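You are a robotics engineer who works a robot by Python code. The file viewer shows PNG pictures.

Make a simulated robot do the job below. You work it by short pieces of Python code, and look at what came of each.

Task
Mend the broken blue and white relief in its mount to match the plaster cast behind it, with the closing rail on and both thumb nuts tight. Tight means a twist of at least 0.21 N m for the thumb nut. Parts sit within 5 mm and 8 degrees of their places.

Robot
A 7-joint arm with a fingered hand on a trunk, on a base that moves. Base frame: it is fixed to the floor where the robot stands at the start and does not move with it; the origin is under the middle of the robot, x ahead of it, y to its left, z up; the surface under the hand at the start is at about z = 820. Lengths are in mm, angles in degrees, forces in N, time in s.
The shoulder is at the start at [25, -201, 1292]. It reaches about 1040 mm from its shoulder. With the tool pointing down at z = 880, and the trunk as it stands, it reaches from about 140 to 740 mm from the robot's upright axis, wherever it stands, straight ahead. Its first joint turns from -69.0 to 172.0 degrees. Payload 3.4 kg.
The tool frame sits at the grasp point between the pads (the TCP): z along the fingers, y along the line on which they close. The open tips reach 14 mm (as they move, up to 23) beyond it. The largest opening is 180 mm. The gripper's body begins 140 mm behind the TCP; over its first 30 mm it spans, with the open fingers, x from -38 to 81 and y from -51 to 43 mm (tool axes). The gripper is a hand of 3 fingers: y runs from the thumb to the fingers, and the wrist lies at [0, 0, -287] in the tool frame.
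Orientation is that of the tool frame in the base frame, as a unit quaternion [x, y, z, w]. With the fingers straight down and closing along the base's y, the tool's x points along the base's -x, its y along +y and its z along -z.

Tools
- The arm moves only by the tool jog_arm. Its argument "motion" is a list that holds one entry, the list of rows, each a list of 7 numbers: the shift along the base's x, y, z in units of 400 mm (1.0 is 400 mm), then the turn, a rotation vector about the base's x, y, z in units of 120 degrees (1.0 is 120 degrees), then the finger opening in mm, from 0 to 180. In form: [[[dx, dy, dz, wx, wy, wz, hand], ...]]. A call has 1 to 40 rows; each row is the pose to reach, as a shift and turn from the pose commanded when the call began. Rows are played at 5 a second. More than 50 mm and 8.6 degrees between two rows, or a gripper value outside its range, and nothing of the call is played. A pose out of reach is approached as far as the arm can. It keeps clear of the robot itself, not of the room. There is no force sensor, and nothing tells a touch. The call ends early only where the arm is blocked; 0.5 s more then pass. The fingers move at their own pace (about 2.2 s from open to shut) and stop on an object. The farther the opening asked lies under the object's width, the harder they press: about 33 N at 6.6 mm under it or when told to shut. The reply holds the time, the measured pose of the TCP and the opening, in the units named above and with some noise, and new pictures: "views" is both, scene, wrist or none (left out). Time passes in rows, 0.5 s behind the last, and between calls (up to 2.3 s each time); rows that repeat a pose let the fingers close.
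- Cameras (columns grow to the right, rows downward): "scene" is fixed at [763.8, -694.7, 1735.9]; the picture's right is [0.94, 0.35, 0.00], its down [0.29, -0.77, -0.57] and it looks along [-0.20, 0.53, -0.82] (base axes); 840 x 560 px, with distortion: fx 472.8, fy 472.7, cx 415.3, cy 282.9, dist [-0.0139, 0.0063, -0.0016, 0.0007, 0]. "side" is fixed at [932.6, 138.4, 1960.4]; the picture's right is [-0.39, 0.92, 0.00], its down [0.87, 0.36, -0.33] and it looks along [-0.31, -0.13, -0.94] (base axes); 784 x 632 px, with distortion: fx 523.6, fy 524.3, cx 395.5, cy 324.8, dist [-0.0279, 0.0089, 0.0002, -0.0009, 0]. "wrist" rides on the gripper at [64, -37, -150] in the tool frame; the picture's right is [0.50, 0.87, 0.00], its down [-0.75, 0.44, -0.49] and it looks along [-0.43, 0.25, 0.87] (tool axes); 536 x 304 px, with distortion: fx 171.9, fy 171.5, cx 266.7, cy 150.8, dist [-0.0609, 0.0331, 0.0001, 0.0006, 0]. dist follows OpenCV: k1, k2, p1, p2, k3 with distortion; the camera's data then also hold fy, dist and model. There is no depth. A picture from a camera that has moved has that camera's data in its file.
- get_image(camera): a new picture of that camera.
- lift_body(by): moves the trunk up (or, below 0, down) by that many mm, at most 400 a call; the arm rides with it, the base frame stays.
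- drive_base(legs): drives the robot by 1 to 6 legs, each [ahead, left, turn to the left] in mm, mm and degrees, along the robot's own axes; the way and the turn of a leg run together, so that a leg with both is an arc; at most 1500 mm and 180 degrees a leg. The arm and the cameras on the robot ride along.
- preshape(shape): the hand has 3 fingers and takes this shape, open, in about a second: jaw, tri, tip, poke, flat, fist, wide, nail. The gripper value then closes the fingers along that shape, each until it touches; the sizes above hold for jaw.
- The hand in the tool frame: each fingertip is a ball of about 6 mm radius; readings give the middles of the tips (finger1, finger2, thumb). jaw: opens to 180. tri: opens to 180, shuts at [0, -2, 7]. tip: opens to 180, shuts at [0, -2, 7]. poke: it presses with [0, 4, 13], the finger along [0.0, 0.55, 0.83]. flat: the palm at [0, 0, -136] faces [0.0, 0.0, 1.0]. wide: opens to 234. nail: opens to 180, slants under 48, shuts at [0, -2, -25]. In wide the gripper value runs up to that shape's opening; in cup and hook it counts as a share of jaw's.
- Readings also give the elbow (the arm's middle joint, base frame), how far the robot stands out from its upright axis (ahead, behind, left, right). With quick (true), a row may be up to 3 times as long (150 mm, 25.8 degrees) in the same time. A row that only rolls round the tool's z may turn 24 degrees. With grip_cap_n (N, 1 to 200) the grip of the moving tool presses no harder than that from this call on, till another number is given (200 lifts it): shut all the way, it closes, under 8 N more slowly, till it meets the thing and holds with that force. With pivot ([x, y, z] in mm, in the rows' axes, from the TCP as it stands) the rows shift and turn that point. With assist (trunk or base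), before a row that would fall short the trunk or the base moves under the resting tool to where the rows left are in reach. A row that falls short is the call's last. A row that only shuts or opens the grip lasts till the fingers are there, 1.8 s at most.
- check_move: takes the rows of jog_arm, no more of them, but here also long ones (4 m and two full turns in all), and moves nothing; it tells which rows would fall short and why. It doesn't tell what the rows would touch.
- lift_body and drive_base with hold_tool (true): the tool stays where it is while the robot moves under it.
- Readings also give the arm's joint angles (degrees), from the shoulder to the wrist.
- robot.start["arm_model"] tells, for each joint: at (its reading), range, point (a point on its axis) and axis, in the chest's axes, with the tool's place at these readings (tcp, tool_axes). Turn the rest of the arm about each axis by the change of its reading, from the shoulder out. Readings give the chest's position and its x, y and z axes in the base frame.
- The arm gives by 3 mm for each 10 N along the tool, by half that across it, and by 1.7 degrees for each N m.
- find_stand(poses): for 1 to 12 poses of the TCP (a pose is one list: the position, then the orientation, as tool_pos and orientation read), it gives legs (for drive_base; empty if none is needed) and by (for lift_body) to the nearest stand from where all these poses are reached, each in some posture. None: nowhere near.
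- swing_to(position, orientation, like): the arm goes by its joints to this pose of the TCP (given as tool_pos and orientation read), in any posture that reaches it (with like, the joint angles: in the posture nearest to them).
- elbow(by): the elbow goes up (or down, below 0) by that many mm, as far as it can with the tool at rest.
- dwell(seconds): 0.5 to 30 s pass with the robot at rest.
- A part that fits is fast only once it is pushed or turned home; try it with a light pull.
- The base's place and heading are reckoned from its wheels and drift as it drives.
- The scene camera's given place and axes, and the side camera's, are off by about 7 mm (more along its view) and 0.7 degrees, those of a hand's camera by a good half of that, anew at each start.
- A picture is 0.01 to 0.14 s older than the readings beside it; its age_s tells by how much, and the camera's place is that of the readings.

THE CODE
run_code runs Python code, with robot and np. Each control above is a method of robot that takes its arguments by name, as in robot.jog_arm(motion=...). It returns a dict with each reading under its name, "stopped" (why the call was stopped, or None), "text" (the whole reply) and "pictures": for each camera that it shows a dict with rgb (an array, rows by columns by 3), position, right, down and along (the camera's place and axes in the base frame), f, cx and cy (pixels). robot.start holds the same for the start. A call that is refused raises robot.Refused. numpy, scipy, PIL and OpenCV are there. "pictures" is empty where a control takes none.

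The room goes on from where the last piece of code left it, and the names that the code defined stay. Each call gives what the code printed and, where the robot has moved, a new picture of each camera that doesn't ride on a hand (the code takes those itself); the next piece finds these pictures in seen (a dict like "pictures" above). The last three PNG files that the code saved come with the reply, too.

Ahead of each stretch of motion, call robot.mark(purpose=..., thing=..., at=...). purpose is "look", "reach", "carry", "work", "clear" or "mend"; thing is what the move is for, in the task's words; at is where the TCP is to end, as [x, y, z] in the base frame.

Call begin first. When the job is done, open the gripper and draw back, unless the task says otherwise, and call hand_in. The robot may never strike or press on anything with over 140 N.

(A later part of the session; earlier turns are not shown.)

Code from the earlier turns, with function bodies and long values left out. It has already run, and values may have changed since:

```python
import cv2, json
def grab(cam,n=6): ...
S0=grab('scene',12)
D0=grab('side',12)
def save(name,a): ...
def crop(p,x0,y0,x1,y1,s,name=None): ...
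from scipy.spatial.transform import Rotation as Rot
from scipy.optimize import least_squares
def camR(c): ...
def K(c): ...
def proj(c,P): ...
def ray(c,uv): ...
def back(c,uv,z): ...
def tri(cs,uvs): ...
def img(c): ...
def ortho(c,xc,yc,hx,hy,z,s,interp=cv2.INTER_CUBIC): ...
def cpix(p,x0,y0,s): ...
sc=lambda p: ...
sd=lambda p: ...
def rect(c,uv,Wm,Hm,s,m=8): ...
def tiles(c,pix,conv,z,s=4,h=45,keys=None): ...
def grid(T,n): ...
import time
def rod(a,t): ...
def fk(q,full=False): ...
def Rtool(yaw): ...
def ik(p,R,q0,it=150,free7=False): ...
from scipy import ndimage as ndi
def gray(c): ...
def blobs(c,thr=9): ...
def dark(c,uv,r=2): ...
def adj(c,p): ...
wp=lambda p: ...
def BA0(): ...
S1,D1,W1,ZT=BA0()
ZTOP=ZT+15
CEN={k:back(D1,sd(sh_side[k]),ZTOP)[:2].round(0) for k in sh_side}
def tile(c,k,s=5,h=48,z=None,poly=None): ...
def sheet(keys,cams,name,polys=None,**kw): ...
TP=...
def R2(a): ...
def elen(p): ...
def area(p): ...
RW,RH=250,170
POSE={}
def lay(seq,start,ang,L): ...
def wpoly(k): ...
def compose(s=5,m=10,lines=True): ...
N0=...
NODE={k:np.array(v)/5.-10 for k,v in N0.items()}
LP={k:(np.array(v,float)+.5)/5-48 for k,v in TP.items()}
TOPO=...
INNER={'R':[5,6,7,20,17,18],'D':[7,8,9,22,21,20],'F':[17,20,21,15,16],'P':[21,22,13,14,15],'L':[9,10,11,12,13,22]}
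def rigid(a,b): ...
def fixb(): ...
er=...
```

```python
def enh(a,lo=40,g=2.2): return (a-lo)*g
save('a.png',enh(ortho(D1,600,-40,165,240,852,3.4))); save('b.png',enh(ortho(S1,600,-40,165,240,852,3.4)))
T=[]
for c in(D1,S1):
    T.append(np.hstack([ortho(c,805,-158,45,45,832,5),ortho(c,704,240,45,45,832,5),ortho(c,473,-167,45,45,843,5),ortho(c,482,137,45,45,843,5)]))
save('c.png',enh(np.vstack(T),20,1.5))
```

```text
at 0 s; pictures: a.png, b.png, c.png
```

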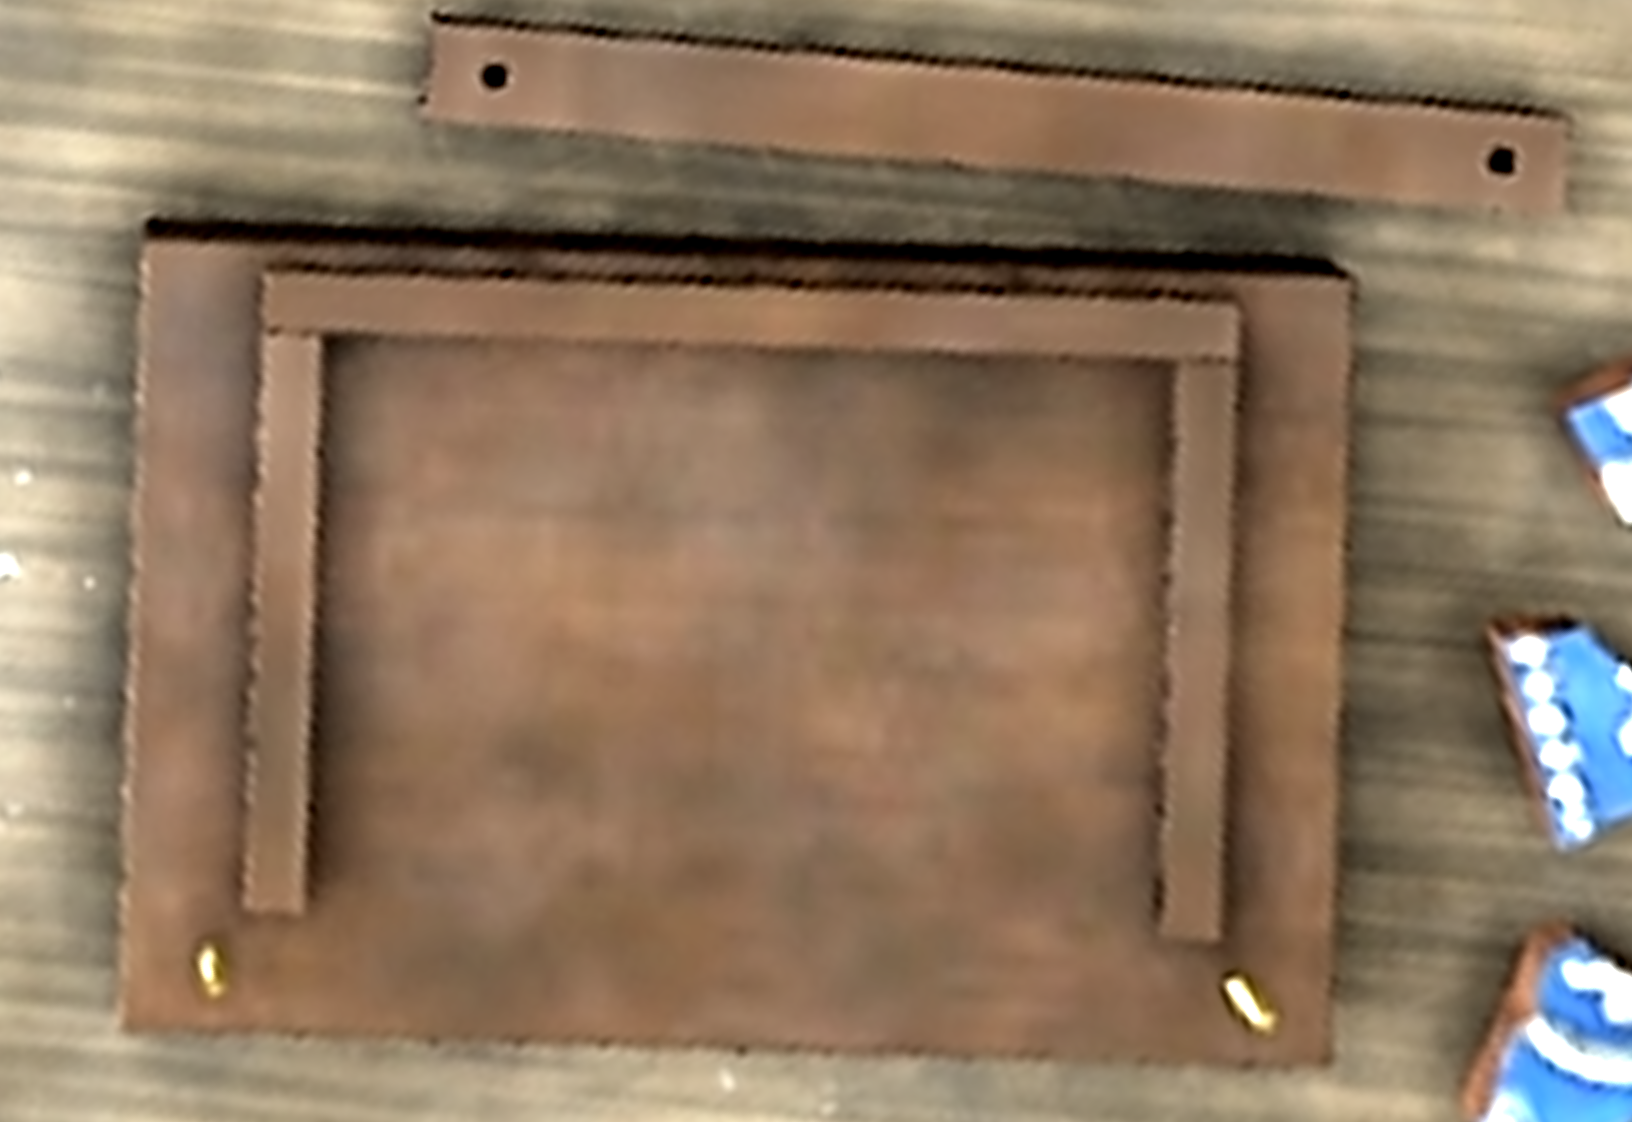

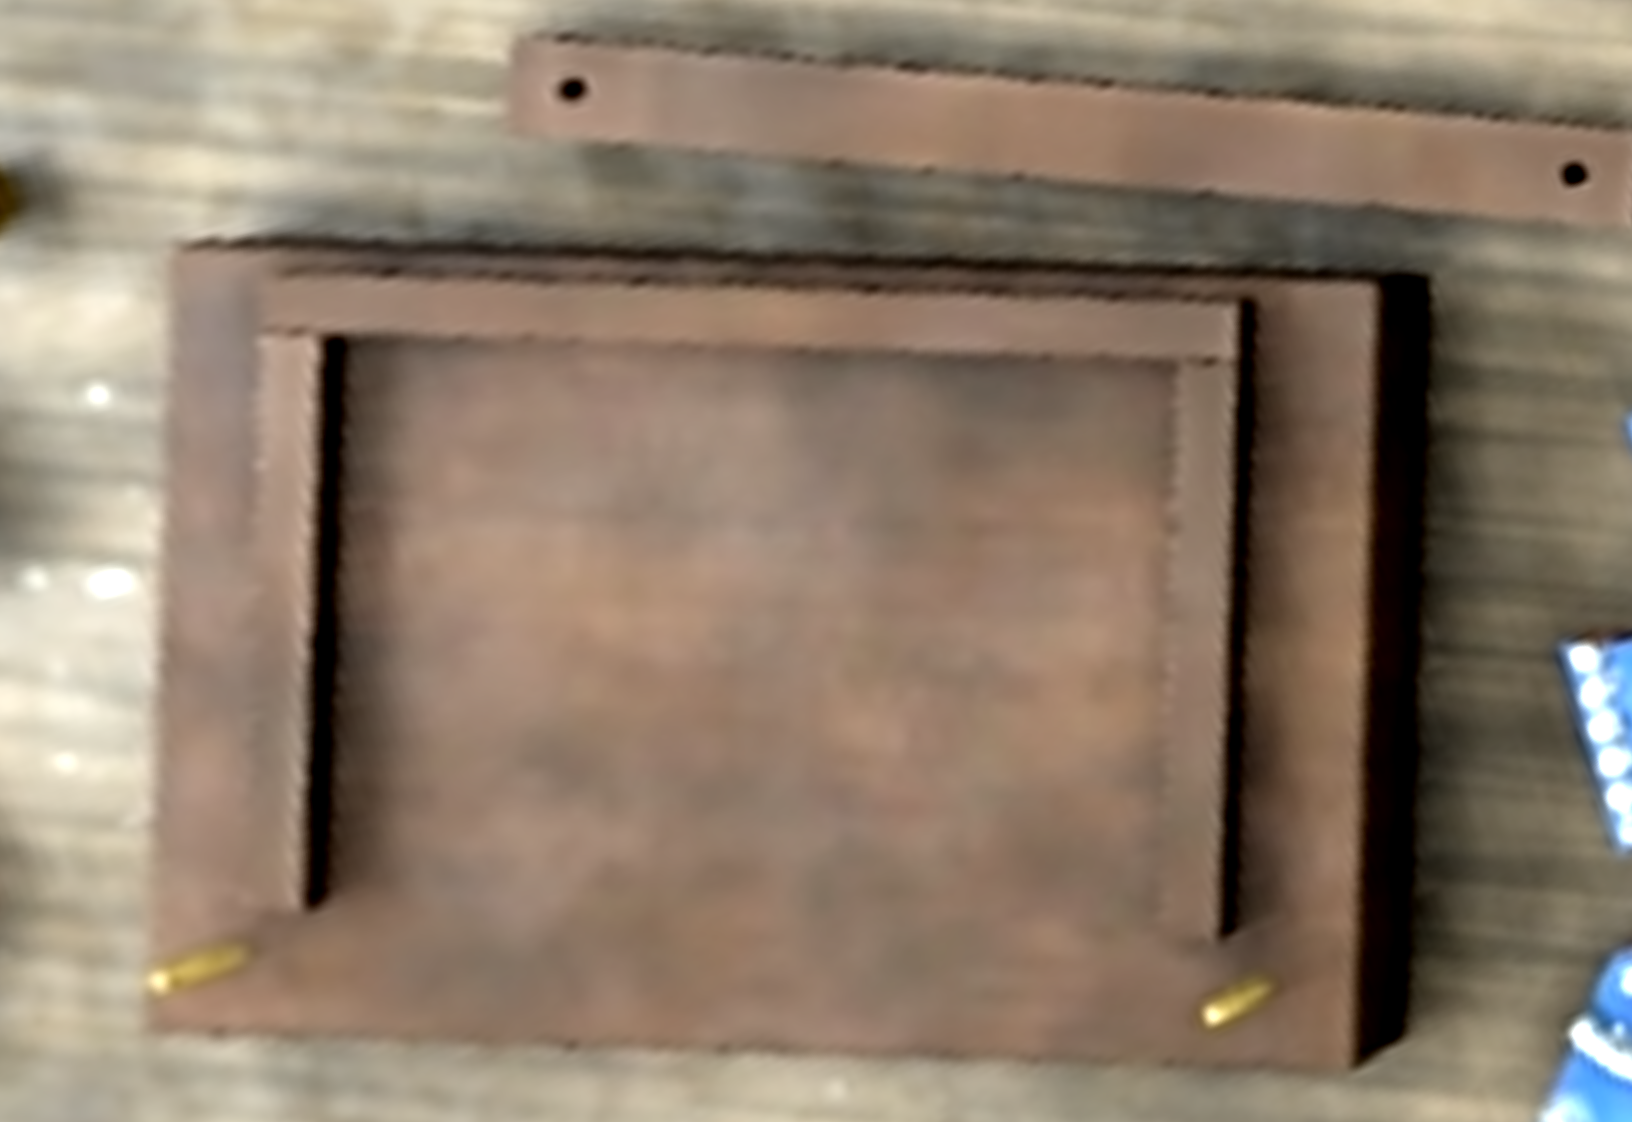

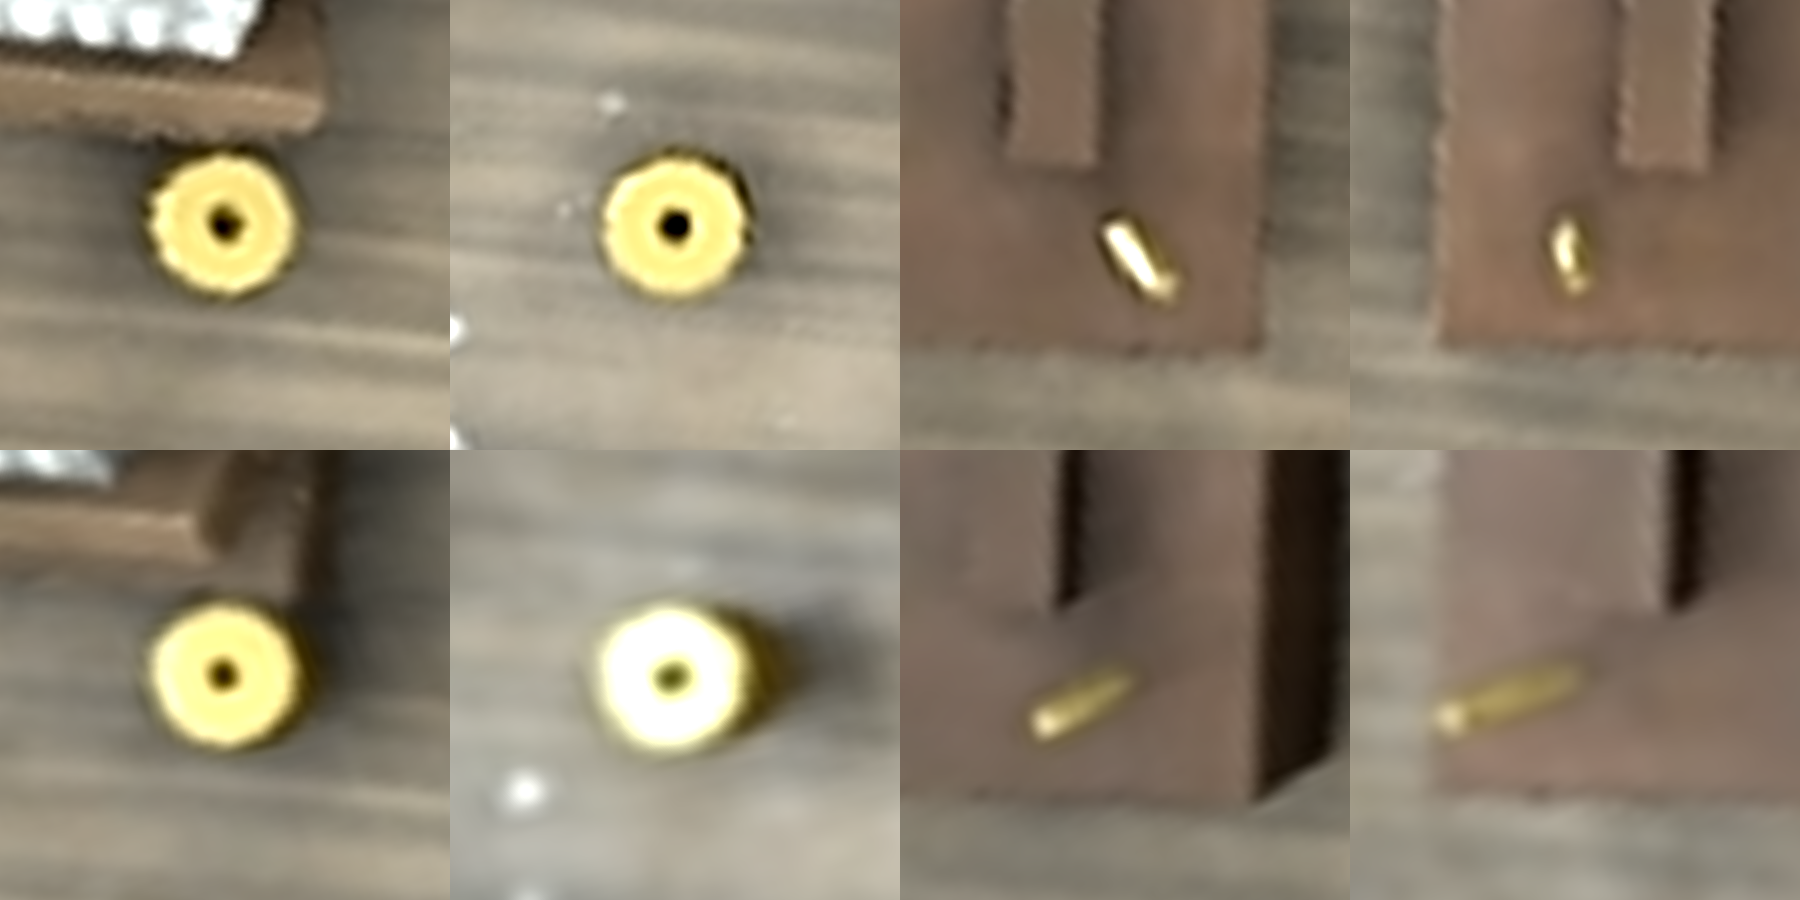

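```python
def gridlines(t,xc,yc,hx,hy,s,step=100):
    t=np.clip(t,0,255).astype(np.uint8).copy()
    for x in np.arange(np.ceil((xc-hx)/step)*step,xc+hx,step):
        r=int((xc+hx-x)*s); t[r,::4]=(255,0,0); cv2.putText(t,str(int(x)),(2,r-2),0,.45,(255,0,0),1)
    for y in np.arange(np.ceil((yc-hy)/step)*step,yc+hy,step):
        r=min(int((yc+hy-y)*s),t.shape[1]-1); t[::4,r]=(255,0,0); cv2.putText(t,str(int(y)),(r+2,12),0,.45,(255,0,0),1)
    return t
save('a.png',gridlines(ortho(W1,150,100,550,750,80,.9),150,100,550,750,.9))
save('b.png',gridlines(ortho(D1,0,100,500,750,80,.9),0,100,500,750,.9))
save('c.png',gridlines(ortho(D1,720,0,400,680,816,1.2),720,0,400,680,1.2))
```

```text
Traceback (most recent call last):
  File "code16", line 9, in <module>
    save('a.png',gridlines(ortho(W1,150,100,550,750,80,.9),150,100,550,750,.9))
                 ~~~~~~~~~^^^^^^^^^^^^^^^^^^^^^^^^^^^^^^^^^^^^^^^^^^^^^^^^^^^^
  File "code16", line 5, in gridlines
    r=int((xc+hx-x)*s); t[r,::4]=(255,0,0); cv2.putText(t,str(int(x)),(2,r-2),0,.45,(255,0,0),1)
                        ~^^^^^^^
IndexError: index 990 is out of bounds for axis 0 with size 990
at 0 s; pictures: none, as the robot has not moved
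```

```python
save('a.png',gridlines(ortho(W1,160,100,550,750,80,.9),160,100,550,750,.9))
save('b.png',gridlines(ortho(D1,10,100,500,750,80,.9),10,100,500,750,.9))
save('c.png',gridlines(ortho(D1,720,0,400,680,816,1.2),720,0,400,680,1.2))
```

```text
at 0 s; pictures: a.png, b.png, c.png
```

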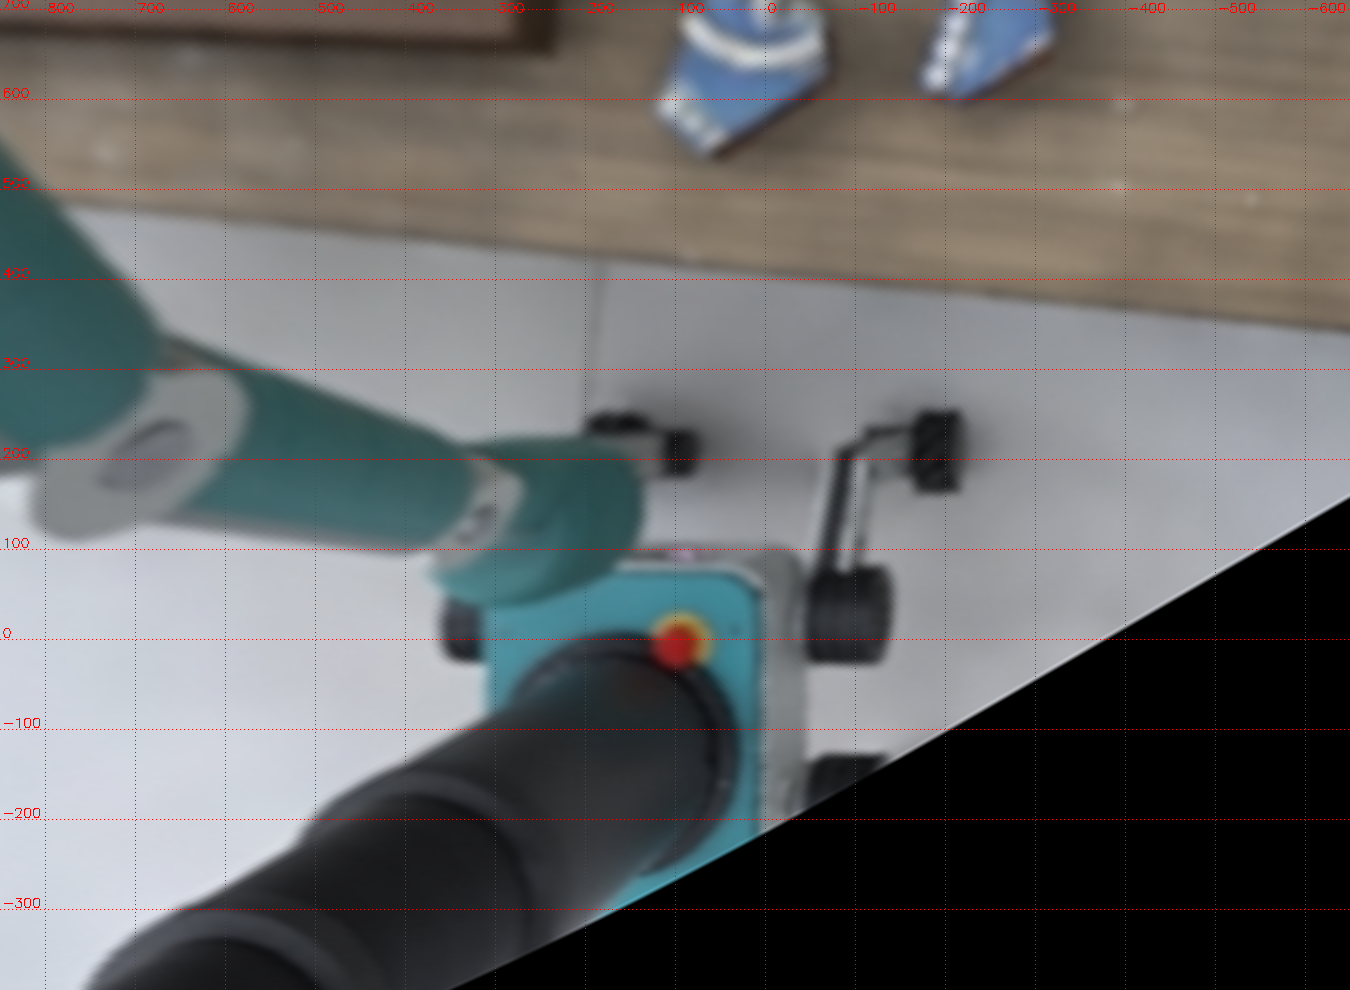

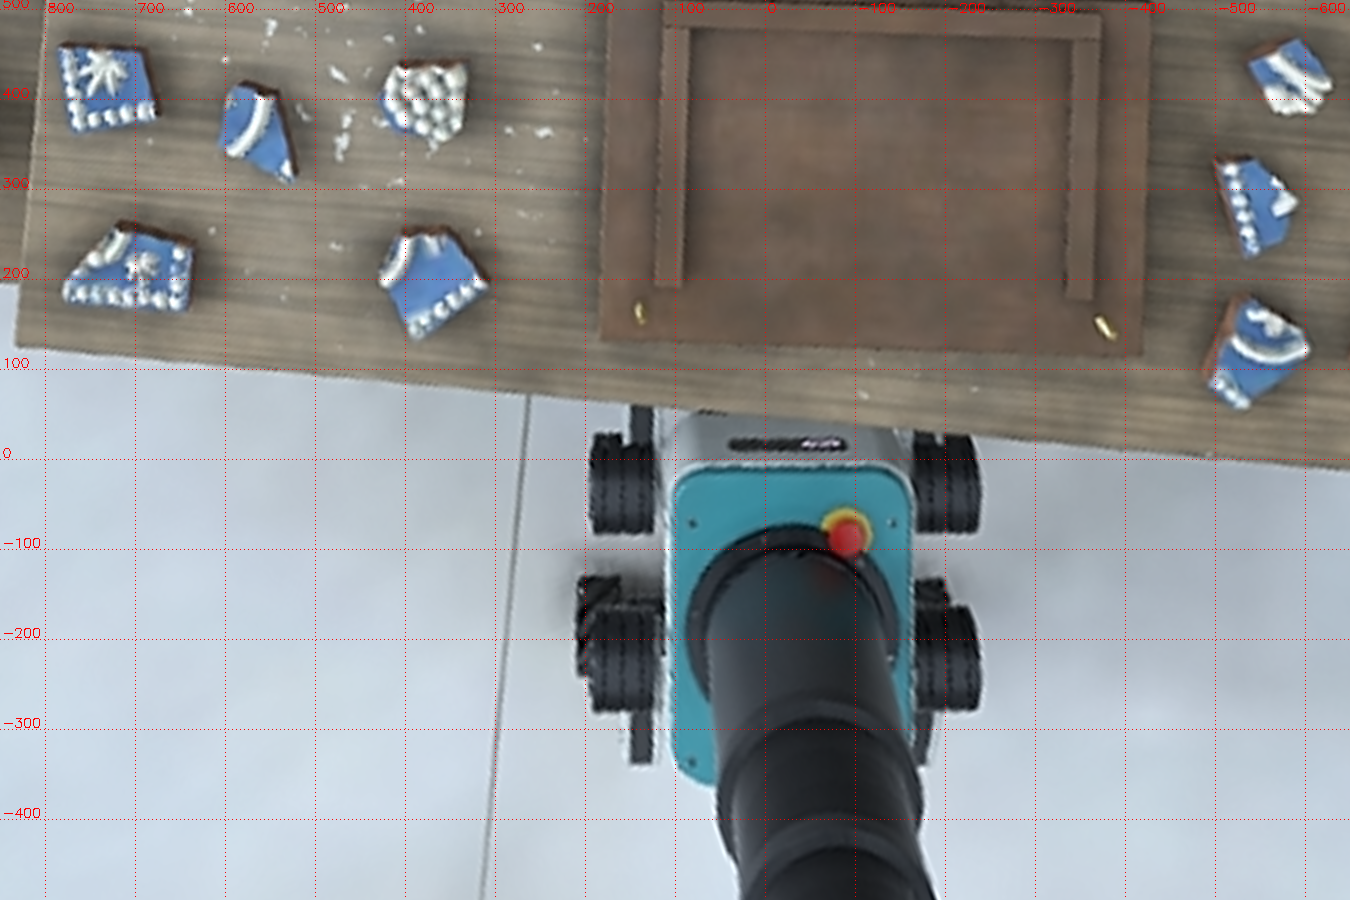

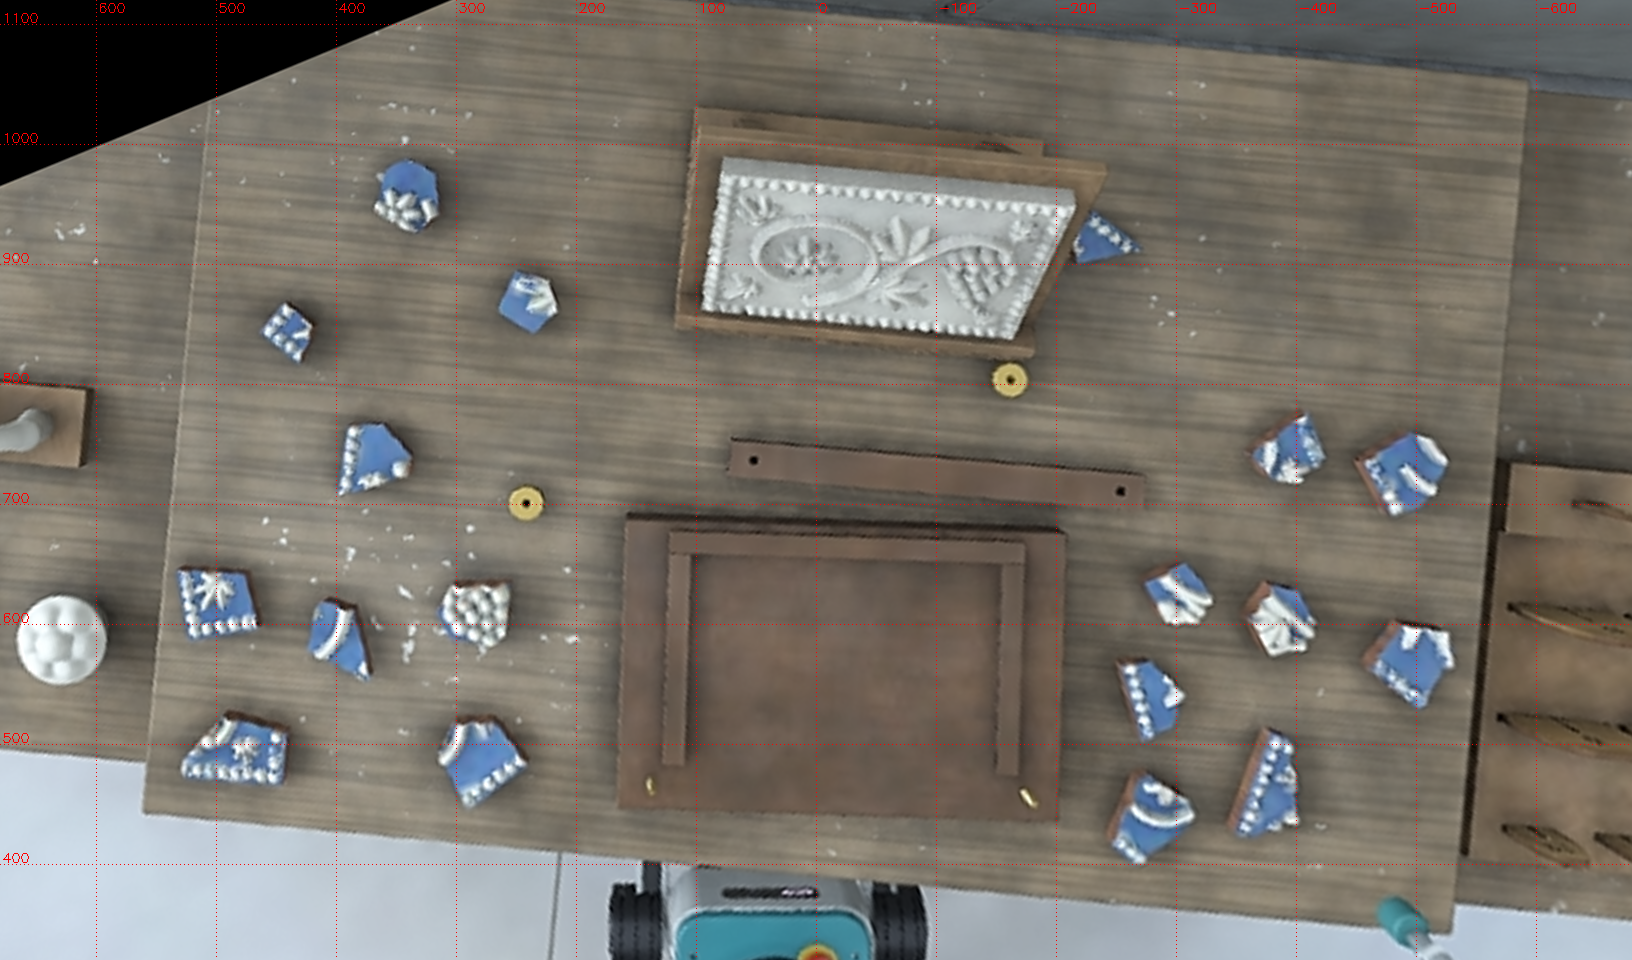

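```python
import copy, pickle
KEYS=sorted(TOPO)
TOP={k:TOPO[k][::-1] for k in KEYS}      # counter-clockwise seen from above; mount frame X=-v, Y=-u
def m_of(uv): return np.array([-uv[1],-uv[0]])
M={}   # model: name -> array
for n in NODE:
    if not isinstance(n,str): M['n%d'%n]=m_of(NODE[n])
    elif n[0] in 'tb': M[n]=np.array([-NODE[n][0]])
    elif n[0] in 'lr': M[n]=np.array([-NODE[n][1]])
M['size']=np.array([169.,249.]); M['gap']=np.array([0.25]); M['zt']=np.array([816.]); M['th']=np.array([15.5])
def node(M,n):
    H,W=M['size']
    if not isinstance(n,str): return M['n%d'%n]
    if n.isupper(): return np.array([0 if n[0]=='T' else -H,0 if n[1]=='L' else -W])
    v=M[n][0]; return np.array({'t':(0,v),'b':(-H,v),'l':(v,0),'r':(v,-W)}[n[0]])
def normals(p):
    e=np.roll(p,-1,0)-p; e=e/np.linalg.norm(e,axis=1,keepdims=True); return np.c_[e[:,1],-e[:,0]]
def inset(p,d):
    n=normals(p); m=np.roll(n,1,0); return p-d*(n+m)/(1+(n*m).sum(1))[:,None]
def centroid(p):
    q=np.roll(p,-1,0); c=p[:,0]*q[:,1]-q[:,0]*p[:,1]; return ((p+q)*c[:,None]).sum(0)/(3*c.sum())
def cell(M,k): return np.array([node(M,n) for n in TOP[k]])
C0={k:centroid(cell(M,k)) for k in KEYS}     # fixed reference point of each shard (mount frame)
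def shape(M,k,extra=0): return inset(cell(M,k),M['gap'][0]+extra)-C0[k]
def xf(pose,p): return np.asarray(p)@R2(pose[2]).T+pose[:2]
def ixf(pose,p): return (np.asarray(p)-pose[:2])@R2(pose[2])
for k in KEYS:
    w=np.c_[CEN[k][0]-LP[k][:,1],CEN[k][1]-LP[k][:,0]][::-1]
    M['p'+k],e=rigid(shape(M,k),w)
M['S']=np.r_[S1['position']-S0['position'],np.degrees(Rot.from_matrix(camR(S1).T@camR(S0)).as_rotvec())]
M['D']=np.r_[D1['position']-D0['position'],np.degrees(Rot.from_matrix(camR(D1).T@camR(D0)).as_rotvec())]
M['mount']=np.array([666.3,105.3,-1.65]); M['mh']=np.array([27.,8.])
M['min']=np.array([170.,251.5,17.5]); M['mb']=np.array([26.,-207.,53.,-304.5])   # inner length, width, wall; board far, near, left, right
M['bias']=np.zeros(3)
def mount_edges(M):
    L,W,t=M['min'];f,nr,l,r=M['mb'];z0=M['zt'][0];z1=z0+M['mh'][0];z2=z1+M['mh'][1]
    E=[]
    def box(x0,x1,y0,y1,za,zb,name,skip=()):
        c=xf(M['mount'],[(x0,y0),(x1,y0),(x1,y1),(x0,y1)]); n=normals(c)
        for i in range(4):
            if i in skip: continue
            for z,lv in((zb,'t'),(za,'b')): E.append((name+str(i)+lv,np.r_[c[i],z],np.r_[c[(i+1)%4],z],n[i],zb-za))
    box(nr,f,r,l,z0,z1,'board'); box(0,t,-W-t,t,z1,z2,'far'); box(-L,0,0,t,z1,z2,'left',(1,)); box(-L,0,-W-t,-W,z1,z2,'right',(1,))
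    return {e[0]:e[1:] for e in E}
def samp(I,uv): 
    uv=np.float32(uv); return cv2.remap(I,uv[...,0],uv[...,1],cv2.INTER_CUBIC,borderMode=cv2.BORDER_REPLICATE)
def profiles(c,A,B,n2,step,R,mar):
    a,b=proj(c,A),proj(c,B)
    if ((A-c['position'])@c['along']<20) or ((B-c['position'])@c['along']<20): return None
    Lp=np.linalg.norm(a-b); 
    if Lp<2*mar+.5 or Lp>3000: return None
    t=np.linspace(mar/Lp,1-mar/Lp,max(2,int((Lp-2*mar)/step)+1)); P=A+(B-A)*t[:,None]; uv=proj(c,P)
    tg=proj(c,P+(B-A)*1e-3)-uv; tg/=np.linalg.norm(tg,axis=1,keepdims=True); nn=np.c_[tg[:,1],-tg[:,0]]
    nn*=np.sign(((proj(c,P+np.r_[n2,0]*.5)-uv)*nn).sum(1))[:,None]
    s=np.arange(-R,R+.01,.25); G=uv[:,None]+s[None,:,None]*nn[:,None]
    I=img(c);h,w=I.shape[:2]
    pr=(samp(I,G)*2+samp(I,G+tg[:,None]*.7)+samp(I,G-tg[:,None]*.7))/4
    ok=(G[...,0].min(1)>2)&(G[...,0].max(1)<w-3)&(G[...,1].min(1)>2)&(G[...,1].max(1)<h-3)
    if 'mask' in c: ok&=samp(np.float32(c['mask']),G).max(1)<.3
    return t,P,uv,nn,s,pr,ok
def cross_at(s,y,s0,hw):
    # falling edge: mid level between the two sides, area method
    for _ in range(3):
        a=np.interp(s0-hw,s,y);b=np.interp(s0+hw,s,y)
        if a-b<1e-3: return None
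        ss=np.linspace(s0-hw,s0+hw,21); f=(np.interp(ss,s,y)-b)/(a-b); s0=s0-hw+np.trapezoid(f,ss)
        if abs(s0)>s[-1]-hw+.3: return None
    return s0,a,b
def meas_piece(c,poly,z0,z1,srch=1.5,bottom=True,step=1.5):
    hw=c.get('hw',1.5); out=[]; N=normals(poly)
    for i in range(len(poly)):
        a,b=poly[i],poly[(i+1)%len(poly)]
        for lv,z in((1,z1),(0,z0)):
            if lv==0 and not bottom: continue
            r=profiles(c,np.r_[a,z],np.r_[b,z],N[i],step,hw+srch+.5,hw*1.1)
            if r is None: continue
            t,P,uv,nn,s,pr,ok=r
            side=((proj(c,np.c_[P[:,:2],np.full(len(P),z0)])-proj(c,np.c_[P[:,:2],np.full(len(P),z1)]))*nn).sum(1)
            for j in np.nonzero(ok)[0]:
                p=pr[j]
                if lv==1: y=p[:,2]-p[:,0]
                else:
                    if side[j]<2*hw-.3: continue
                    y=255*(p[:,0]-p[:,1])/(p[:,0]+p[:,1]+20)
                g=-np.gradient(ndi.gaussian_filter1d(y,2)); g[np.abs(s)>srch]=-9; cr=cross_at(s,y,s[g.argmax()],hw)
                if cr is None: continue
                s0,ia,ob=cr; near=np.abs(s-s0)<=hw+.2
                if lv==1:
                    if ia<50 or ob>8 or p[near,0].max()>c.get('wh',165) or np.interp(s0-hw,s,p[:,0])>np.interp(s0-hw,s,p[:,2])*.74: continue
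                    out.append((i,lv,t[j],*(uv[j]+s0*nn[j]),*nn[j],1.))
                else:
                    if ia-ob<17 or ob<0: continue
                    out.append((i,lv,t[j],*(uv[j]+s0*nn[j]),*nn[j],.5))
    return np.array(out).reshape(-1,8)
def res_piece(c,poly,z0,z1,m):
    i=m[:,0].astype(int); P=poly[i]+(np.roll(poly,-1,0)[i]-poly[i])*m[:,2:3]
    return ((proj(c,np.c_[P,np.where(m[:,1]>0,z1,z0)])-m[:,3:5])*m[:,5:7]).sum(1)
def meas_line(c,A,B,n2,srch=1.5,step=4,sign=None,thr=4):
    hw=c.get('hw',1.5); r=profiles(c,A,B,n2,step,hw+srch+.5,3)
    if r is None: return np.zeros((0,6))
    t,P,uv,nn,s,pr,ok=r; out=[]
    for j in np.nonzero(ok)[0]:
        y=pr[j].mean(1)
        if (pr[j][:,2]-pr[j][:,0]).max()>25: continue
        g=-np.gradient(ndi.gaussian_filter1d(y,2)); g[np.abs(s)>srch]=0
        sg=sign or np.sign(g[np.abs(g).argmax()]); cr=cross_at(s,y*sg,s[(g*sg).argmax()],hw)
        if cr is None or cr[1]-cr[2]<thr: continue
        out.append((t[j],*(uv[j]+cr[0]*nn[j]),*nn[j],min(1,(cr[1]-cr[2])/20)))
    return np.array(out).reshape(-1,6)
def res_line(c,A,B,m): return ((proj(c,A+(B-A)*m[:,:1])-m[:,1:3])*m[:,3:5]).sum(1)
def meas_mount(c,M,srch=1.5,names=None):
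    out={};hw=c.get('hw',1.5)
    for nm,(A,B,n2,h) in mount_edges(M).items():
        if names is not None and nm not in names: continue
        mid=(A+B)/2; facing=(c['position'][:2]-mid[:2])@n2>0
        if nm[-1]=='b' and not facing: continue
        m=meas_line(c,A,B,n2,srch,sign=(1 if nm[-1]=='t' else -1) if (facing or nm[0]!='b') else None)
        if len(m) and facing:
            P=A+(B-A)*m[:,:1]; wd=np.abs(((proj(c,P+[0,0,h])-proj(c,P))*m[:,3:5]).sum(1)); m=m[wd>2*hw-.3]
        if nm[:4]=='far3' and len(m):
            L=np.linalg.norm(B-A); m=m[(m[:,0]*L>24)&((1-m[:,0])*L>24)]
        if len(m)>=2: out[nm]=m
    return out
def show(c,M,box,s,name=None,meas=None,keys=KEYS,gain=1.):
    x0,y0,x1,y1=box; t=np.clip(crop(c,x0,y0,x1,y1,s)*gain,0,255).astype(np.uint8).copy(); f=lambda uv:np.int32((((uv-[x0,y0])+.5)*s-.5)*16)
    def line(A,B,col):
        P=A+(B-A)*np.linspace(0,1,8)[:,None]
        if ((P-c['position'])@c['along']).min()>20 and np.abs(proj(c,P)).max()<3000: cv2.polylines(t,[f(proj(c,P))],False,col,1,cv2.LINE_AA,4)
    for k in keys:
        p,z0,z1=ppoly(M,k)
        for i in range(len(p)): line(np.r_[p[i],z1],np.r_[p[(i+1)%len(p)],z1],(255,0,0))
    for nm,(A,B,n2,h) in mount_edges(M).items():
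        if nm[-1]=='t': line(A,B,(0,255,0))
    if meas is not None:
        for uv in meas: cv2.circle(t,tuple(f(uv)),20,(255,255,0),-1,cv2.LINE_AA,4)
    if name: save(name,t)
    return t
def ppoly(M,k,extra=0,pk=None):
    z0=M['zt'][0]; return xf(M[pk or 'p'+k],shape(M,k,extra)),z0,z0+M['th'][0]
def fit(M,names,resf,loss='soft_l1',nfev=12,ret=False):
    idx=np.cumsum([0]+[len(M[n]) for n in names])
    def un(x):
        m=dict(M)
        for i,n in enumerate(names): m[n]=x[idx[i]:idx[i+1]]
        return m
    o=least_squares(lambda x:resf(un(x)),np.concatenate([M[n] for n in names]),loss=loss,max_nfev=nfev,x_scale='jac',diff_step=None)
    m=un(o.x.copy())
    if ret:
        sdv=np.sqrt(np.diag(np.linalg.pinv(o.jac.T@o.jac))); return m,{n:sdv[idx[i]:idx[i+1]] for i,n in enumerate(names)},o
    return m
NN=[n for n in M if n[0]=='n' or (len(n)==2 and n[0] in 'tblr' and n[1].isdigit())]
M00=copy.deepcopy(M)
def fixedcams(M): return adj(S0,M['S']),adj(D0,M['D'])
t0=time.time()
for it in range(3):
    cams=fixedcams(M); MP=[{k:meas_piece(c,*ppoly(M,k),srch=1.5 if it<2 else 1.0) for k in KEYS} for c in cams]; MM=[meas_mount(c,M) for c in cams]
    def resf(m):
        r=[];E=mount_edges(m)
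        for k in KEYS:
            pp=ppoly(m,k)
            for c,mp in zip(cams,MP): r.append(res_piece(c,*pp,mp[k])*mp[k][:,7]/.25)
            r.append((xf(m['p'+k],shape(m,k))-xf(M00['p'+k],shape(M00,k))).ravel()/4)
        for c,mm in zip(cams,MM):
            for nm,v in mm.items(): r.append(res_line(c,*E[nm][:2],v)*v[:,5]/.25)
        r+=[(m[n]-M00[n])/3 for n in NN+['size','min','mb','mh','zt','th','mount']]+[(m['gap']-.3)/.5]
        return np.concatenate(r)
    M,sdv,o=fit(M,NN+['p'+k for k in KEYS]+['size','gap','th','zt','mount','mh','min','mb'],resf,ret=True)
    print(len(o.fun),np.sqrt(np.mean(o.fun**2)).round(2),{n:(M[n].round(2),sdv[n].round(2)) for n in['size','gap','th','zt','mount','mh','min','mb']},time.time()-t0)
al=lambda i:np.vstack([v[:,3:5] for v in MP[i].values()]+[v[:,1:3] for v in MM[i].values()])
show(cams[1],M,(160,210,400,450),6,'a.png',al(1));show(cams[1],M,(400,290,645,580),6,'b.png',al(1));show(cams[0],M,(310,270,600,495),6,'c.png',al(0));
```

```text
1214 0.64 {'size': (array([169.28, 250.88]), array([0.86, 1.15])), 'gap': (array([0.26]), array([0.12])), 'th': (array([16.6]), array([0.24])), 'zt': (array([814.18]), array([0.23])), 'mount': (array([667.61, 105.36,  -1.76]), array([0.32, 0.15, 0.04])), 'mh': (array([28.74,  8.68]), array([0.29, 1.42])), 'min': (array([170.54, 251.58,  17.65]), array([0.52, 1.  , 1.32])), 'mb': (array([  23.7 , -212.55,   54.39, -305.27]), array([0.37, 0.34, 0.22, 0.18]))} 24.9858558177948
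1307 0.79 {'size': (array([169.  , 250.84]), array([0.82, 1.15])), 'gap': (array([0.28]), array([0.12])), 'th': (array([16.63]), array([0.23])), 'zt': (array([814.16]), array([0.21])), 'mount': (array([667.7 , 105.24,  -1.81]), array([0.32, 0.15, 0.03])), 'mh': (array([28.55,  8.72]), array([0.27, 1.44])), 'min': (array([170.6 , 251.35,  17.88]), array([0.55, 1.01, 1.34])), 'mb': (array([  23.45, -212.96,   54.77, -305.19]), array([0.32, 0.34, 0.25, 0.19]))} 40.70361042022705
1303 0.75 {'size': (array([169.02, 250.73]), array([0.82, 1.14])), 'gap': (array([0.28]), array([0.11])), 'th': (array([16.68]), array([0.23])), 'zt': (array([814.13]), array([0.22])), 'mount': (array([667.68, 105.27,  -1.79]), array([0.32, 0.16, 0.03])), 'mh': (array([28.67,  8.7 ]), array([0.27, 1.44])), 'min': (array([170.61, 251.43,  17.8 ]), array([0.56, 1.01, 1.34])), 'mb': (array([  23.49, -212.94,   54.61, -305.21]), array([0.32, 0.34, 0.24, 0.18]))} 57.61108660697937
at 0 s; pictures: a.png, b.png, c.png
```

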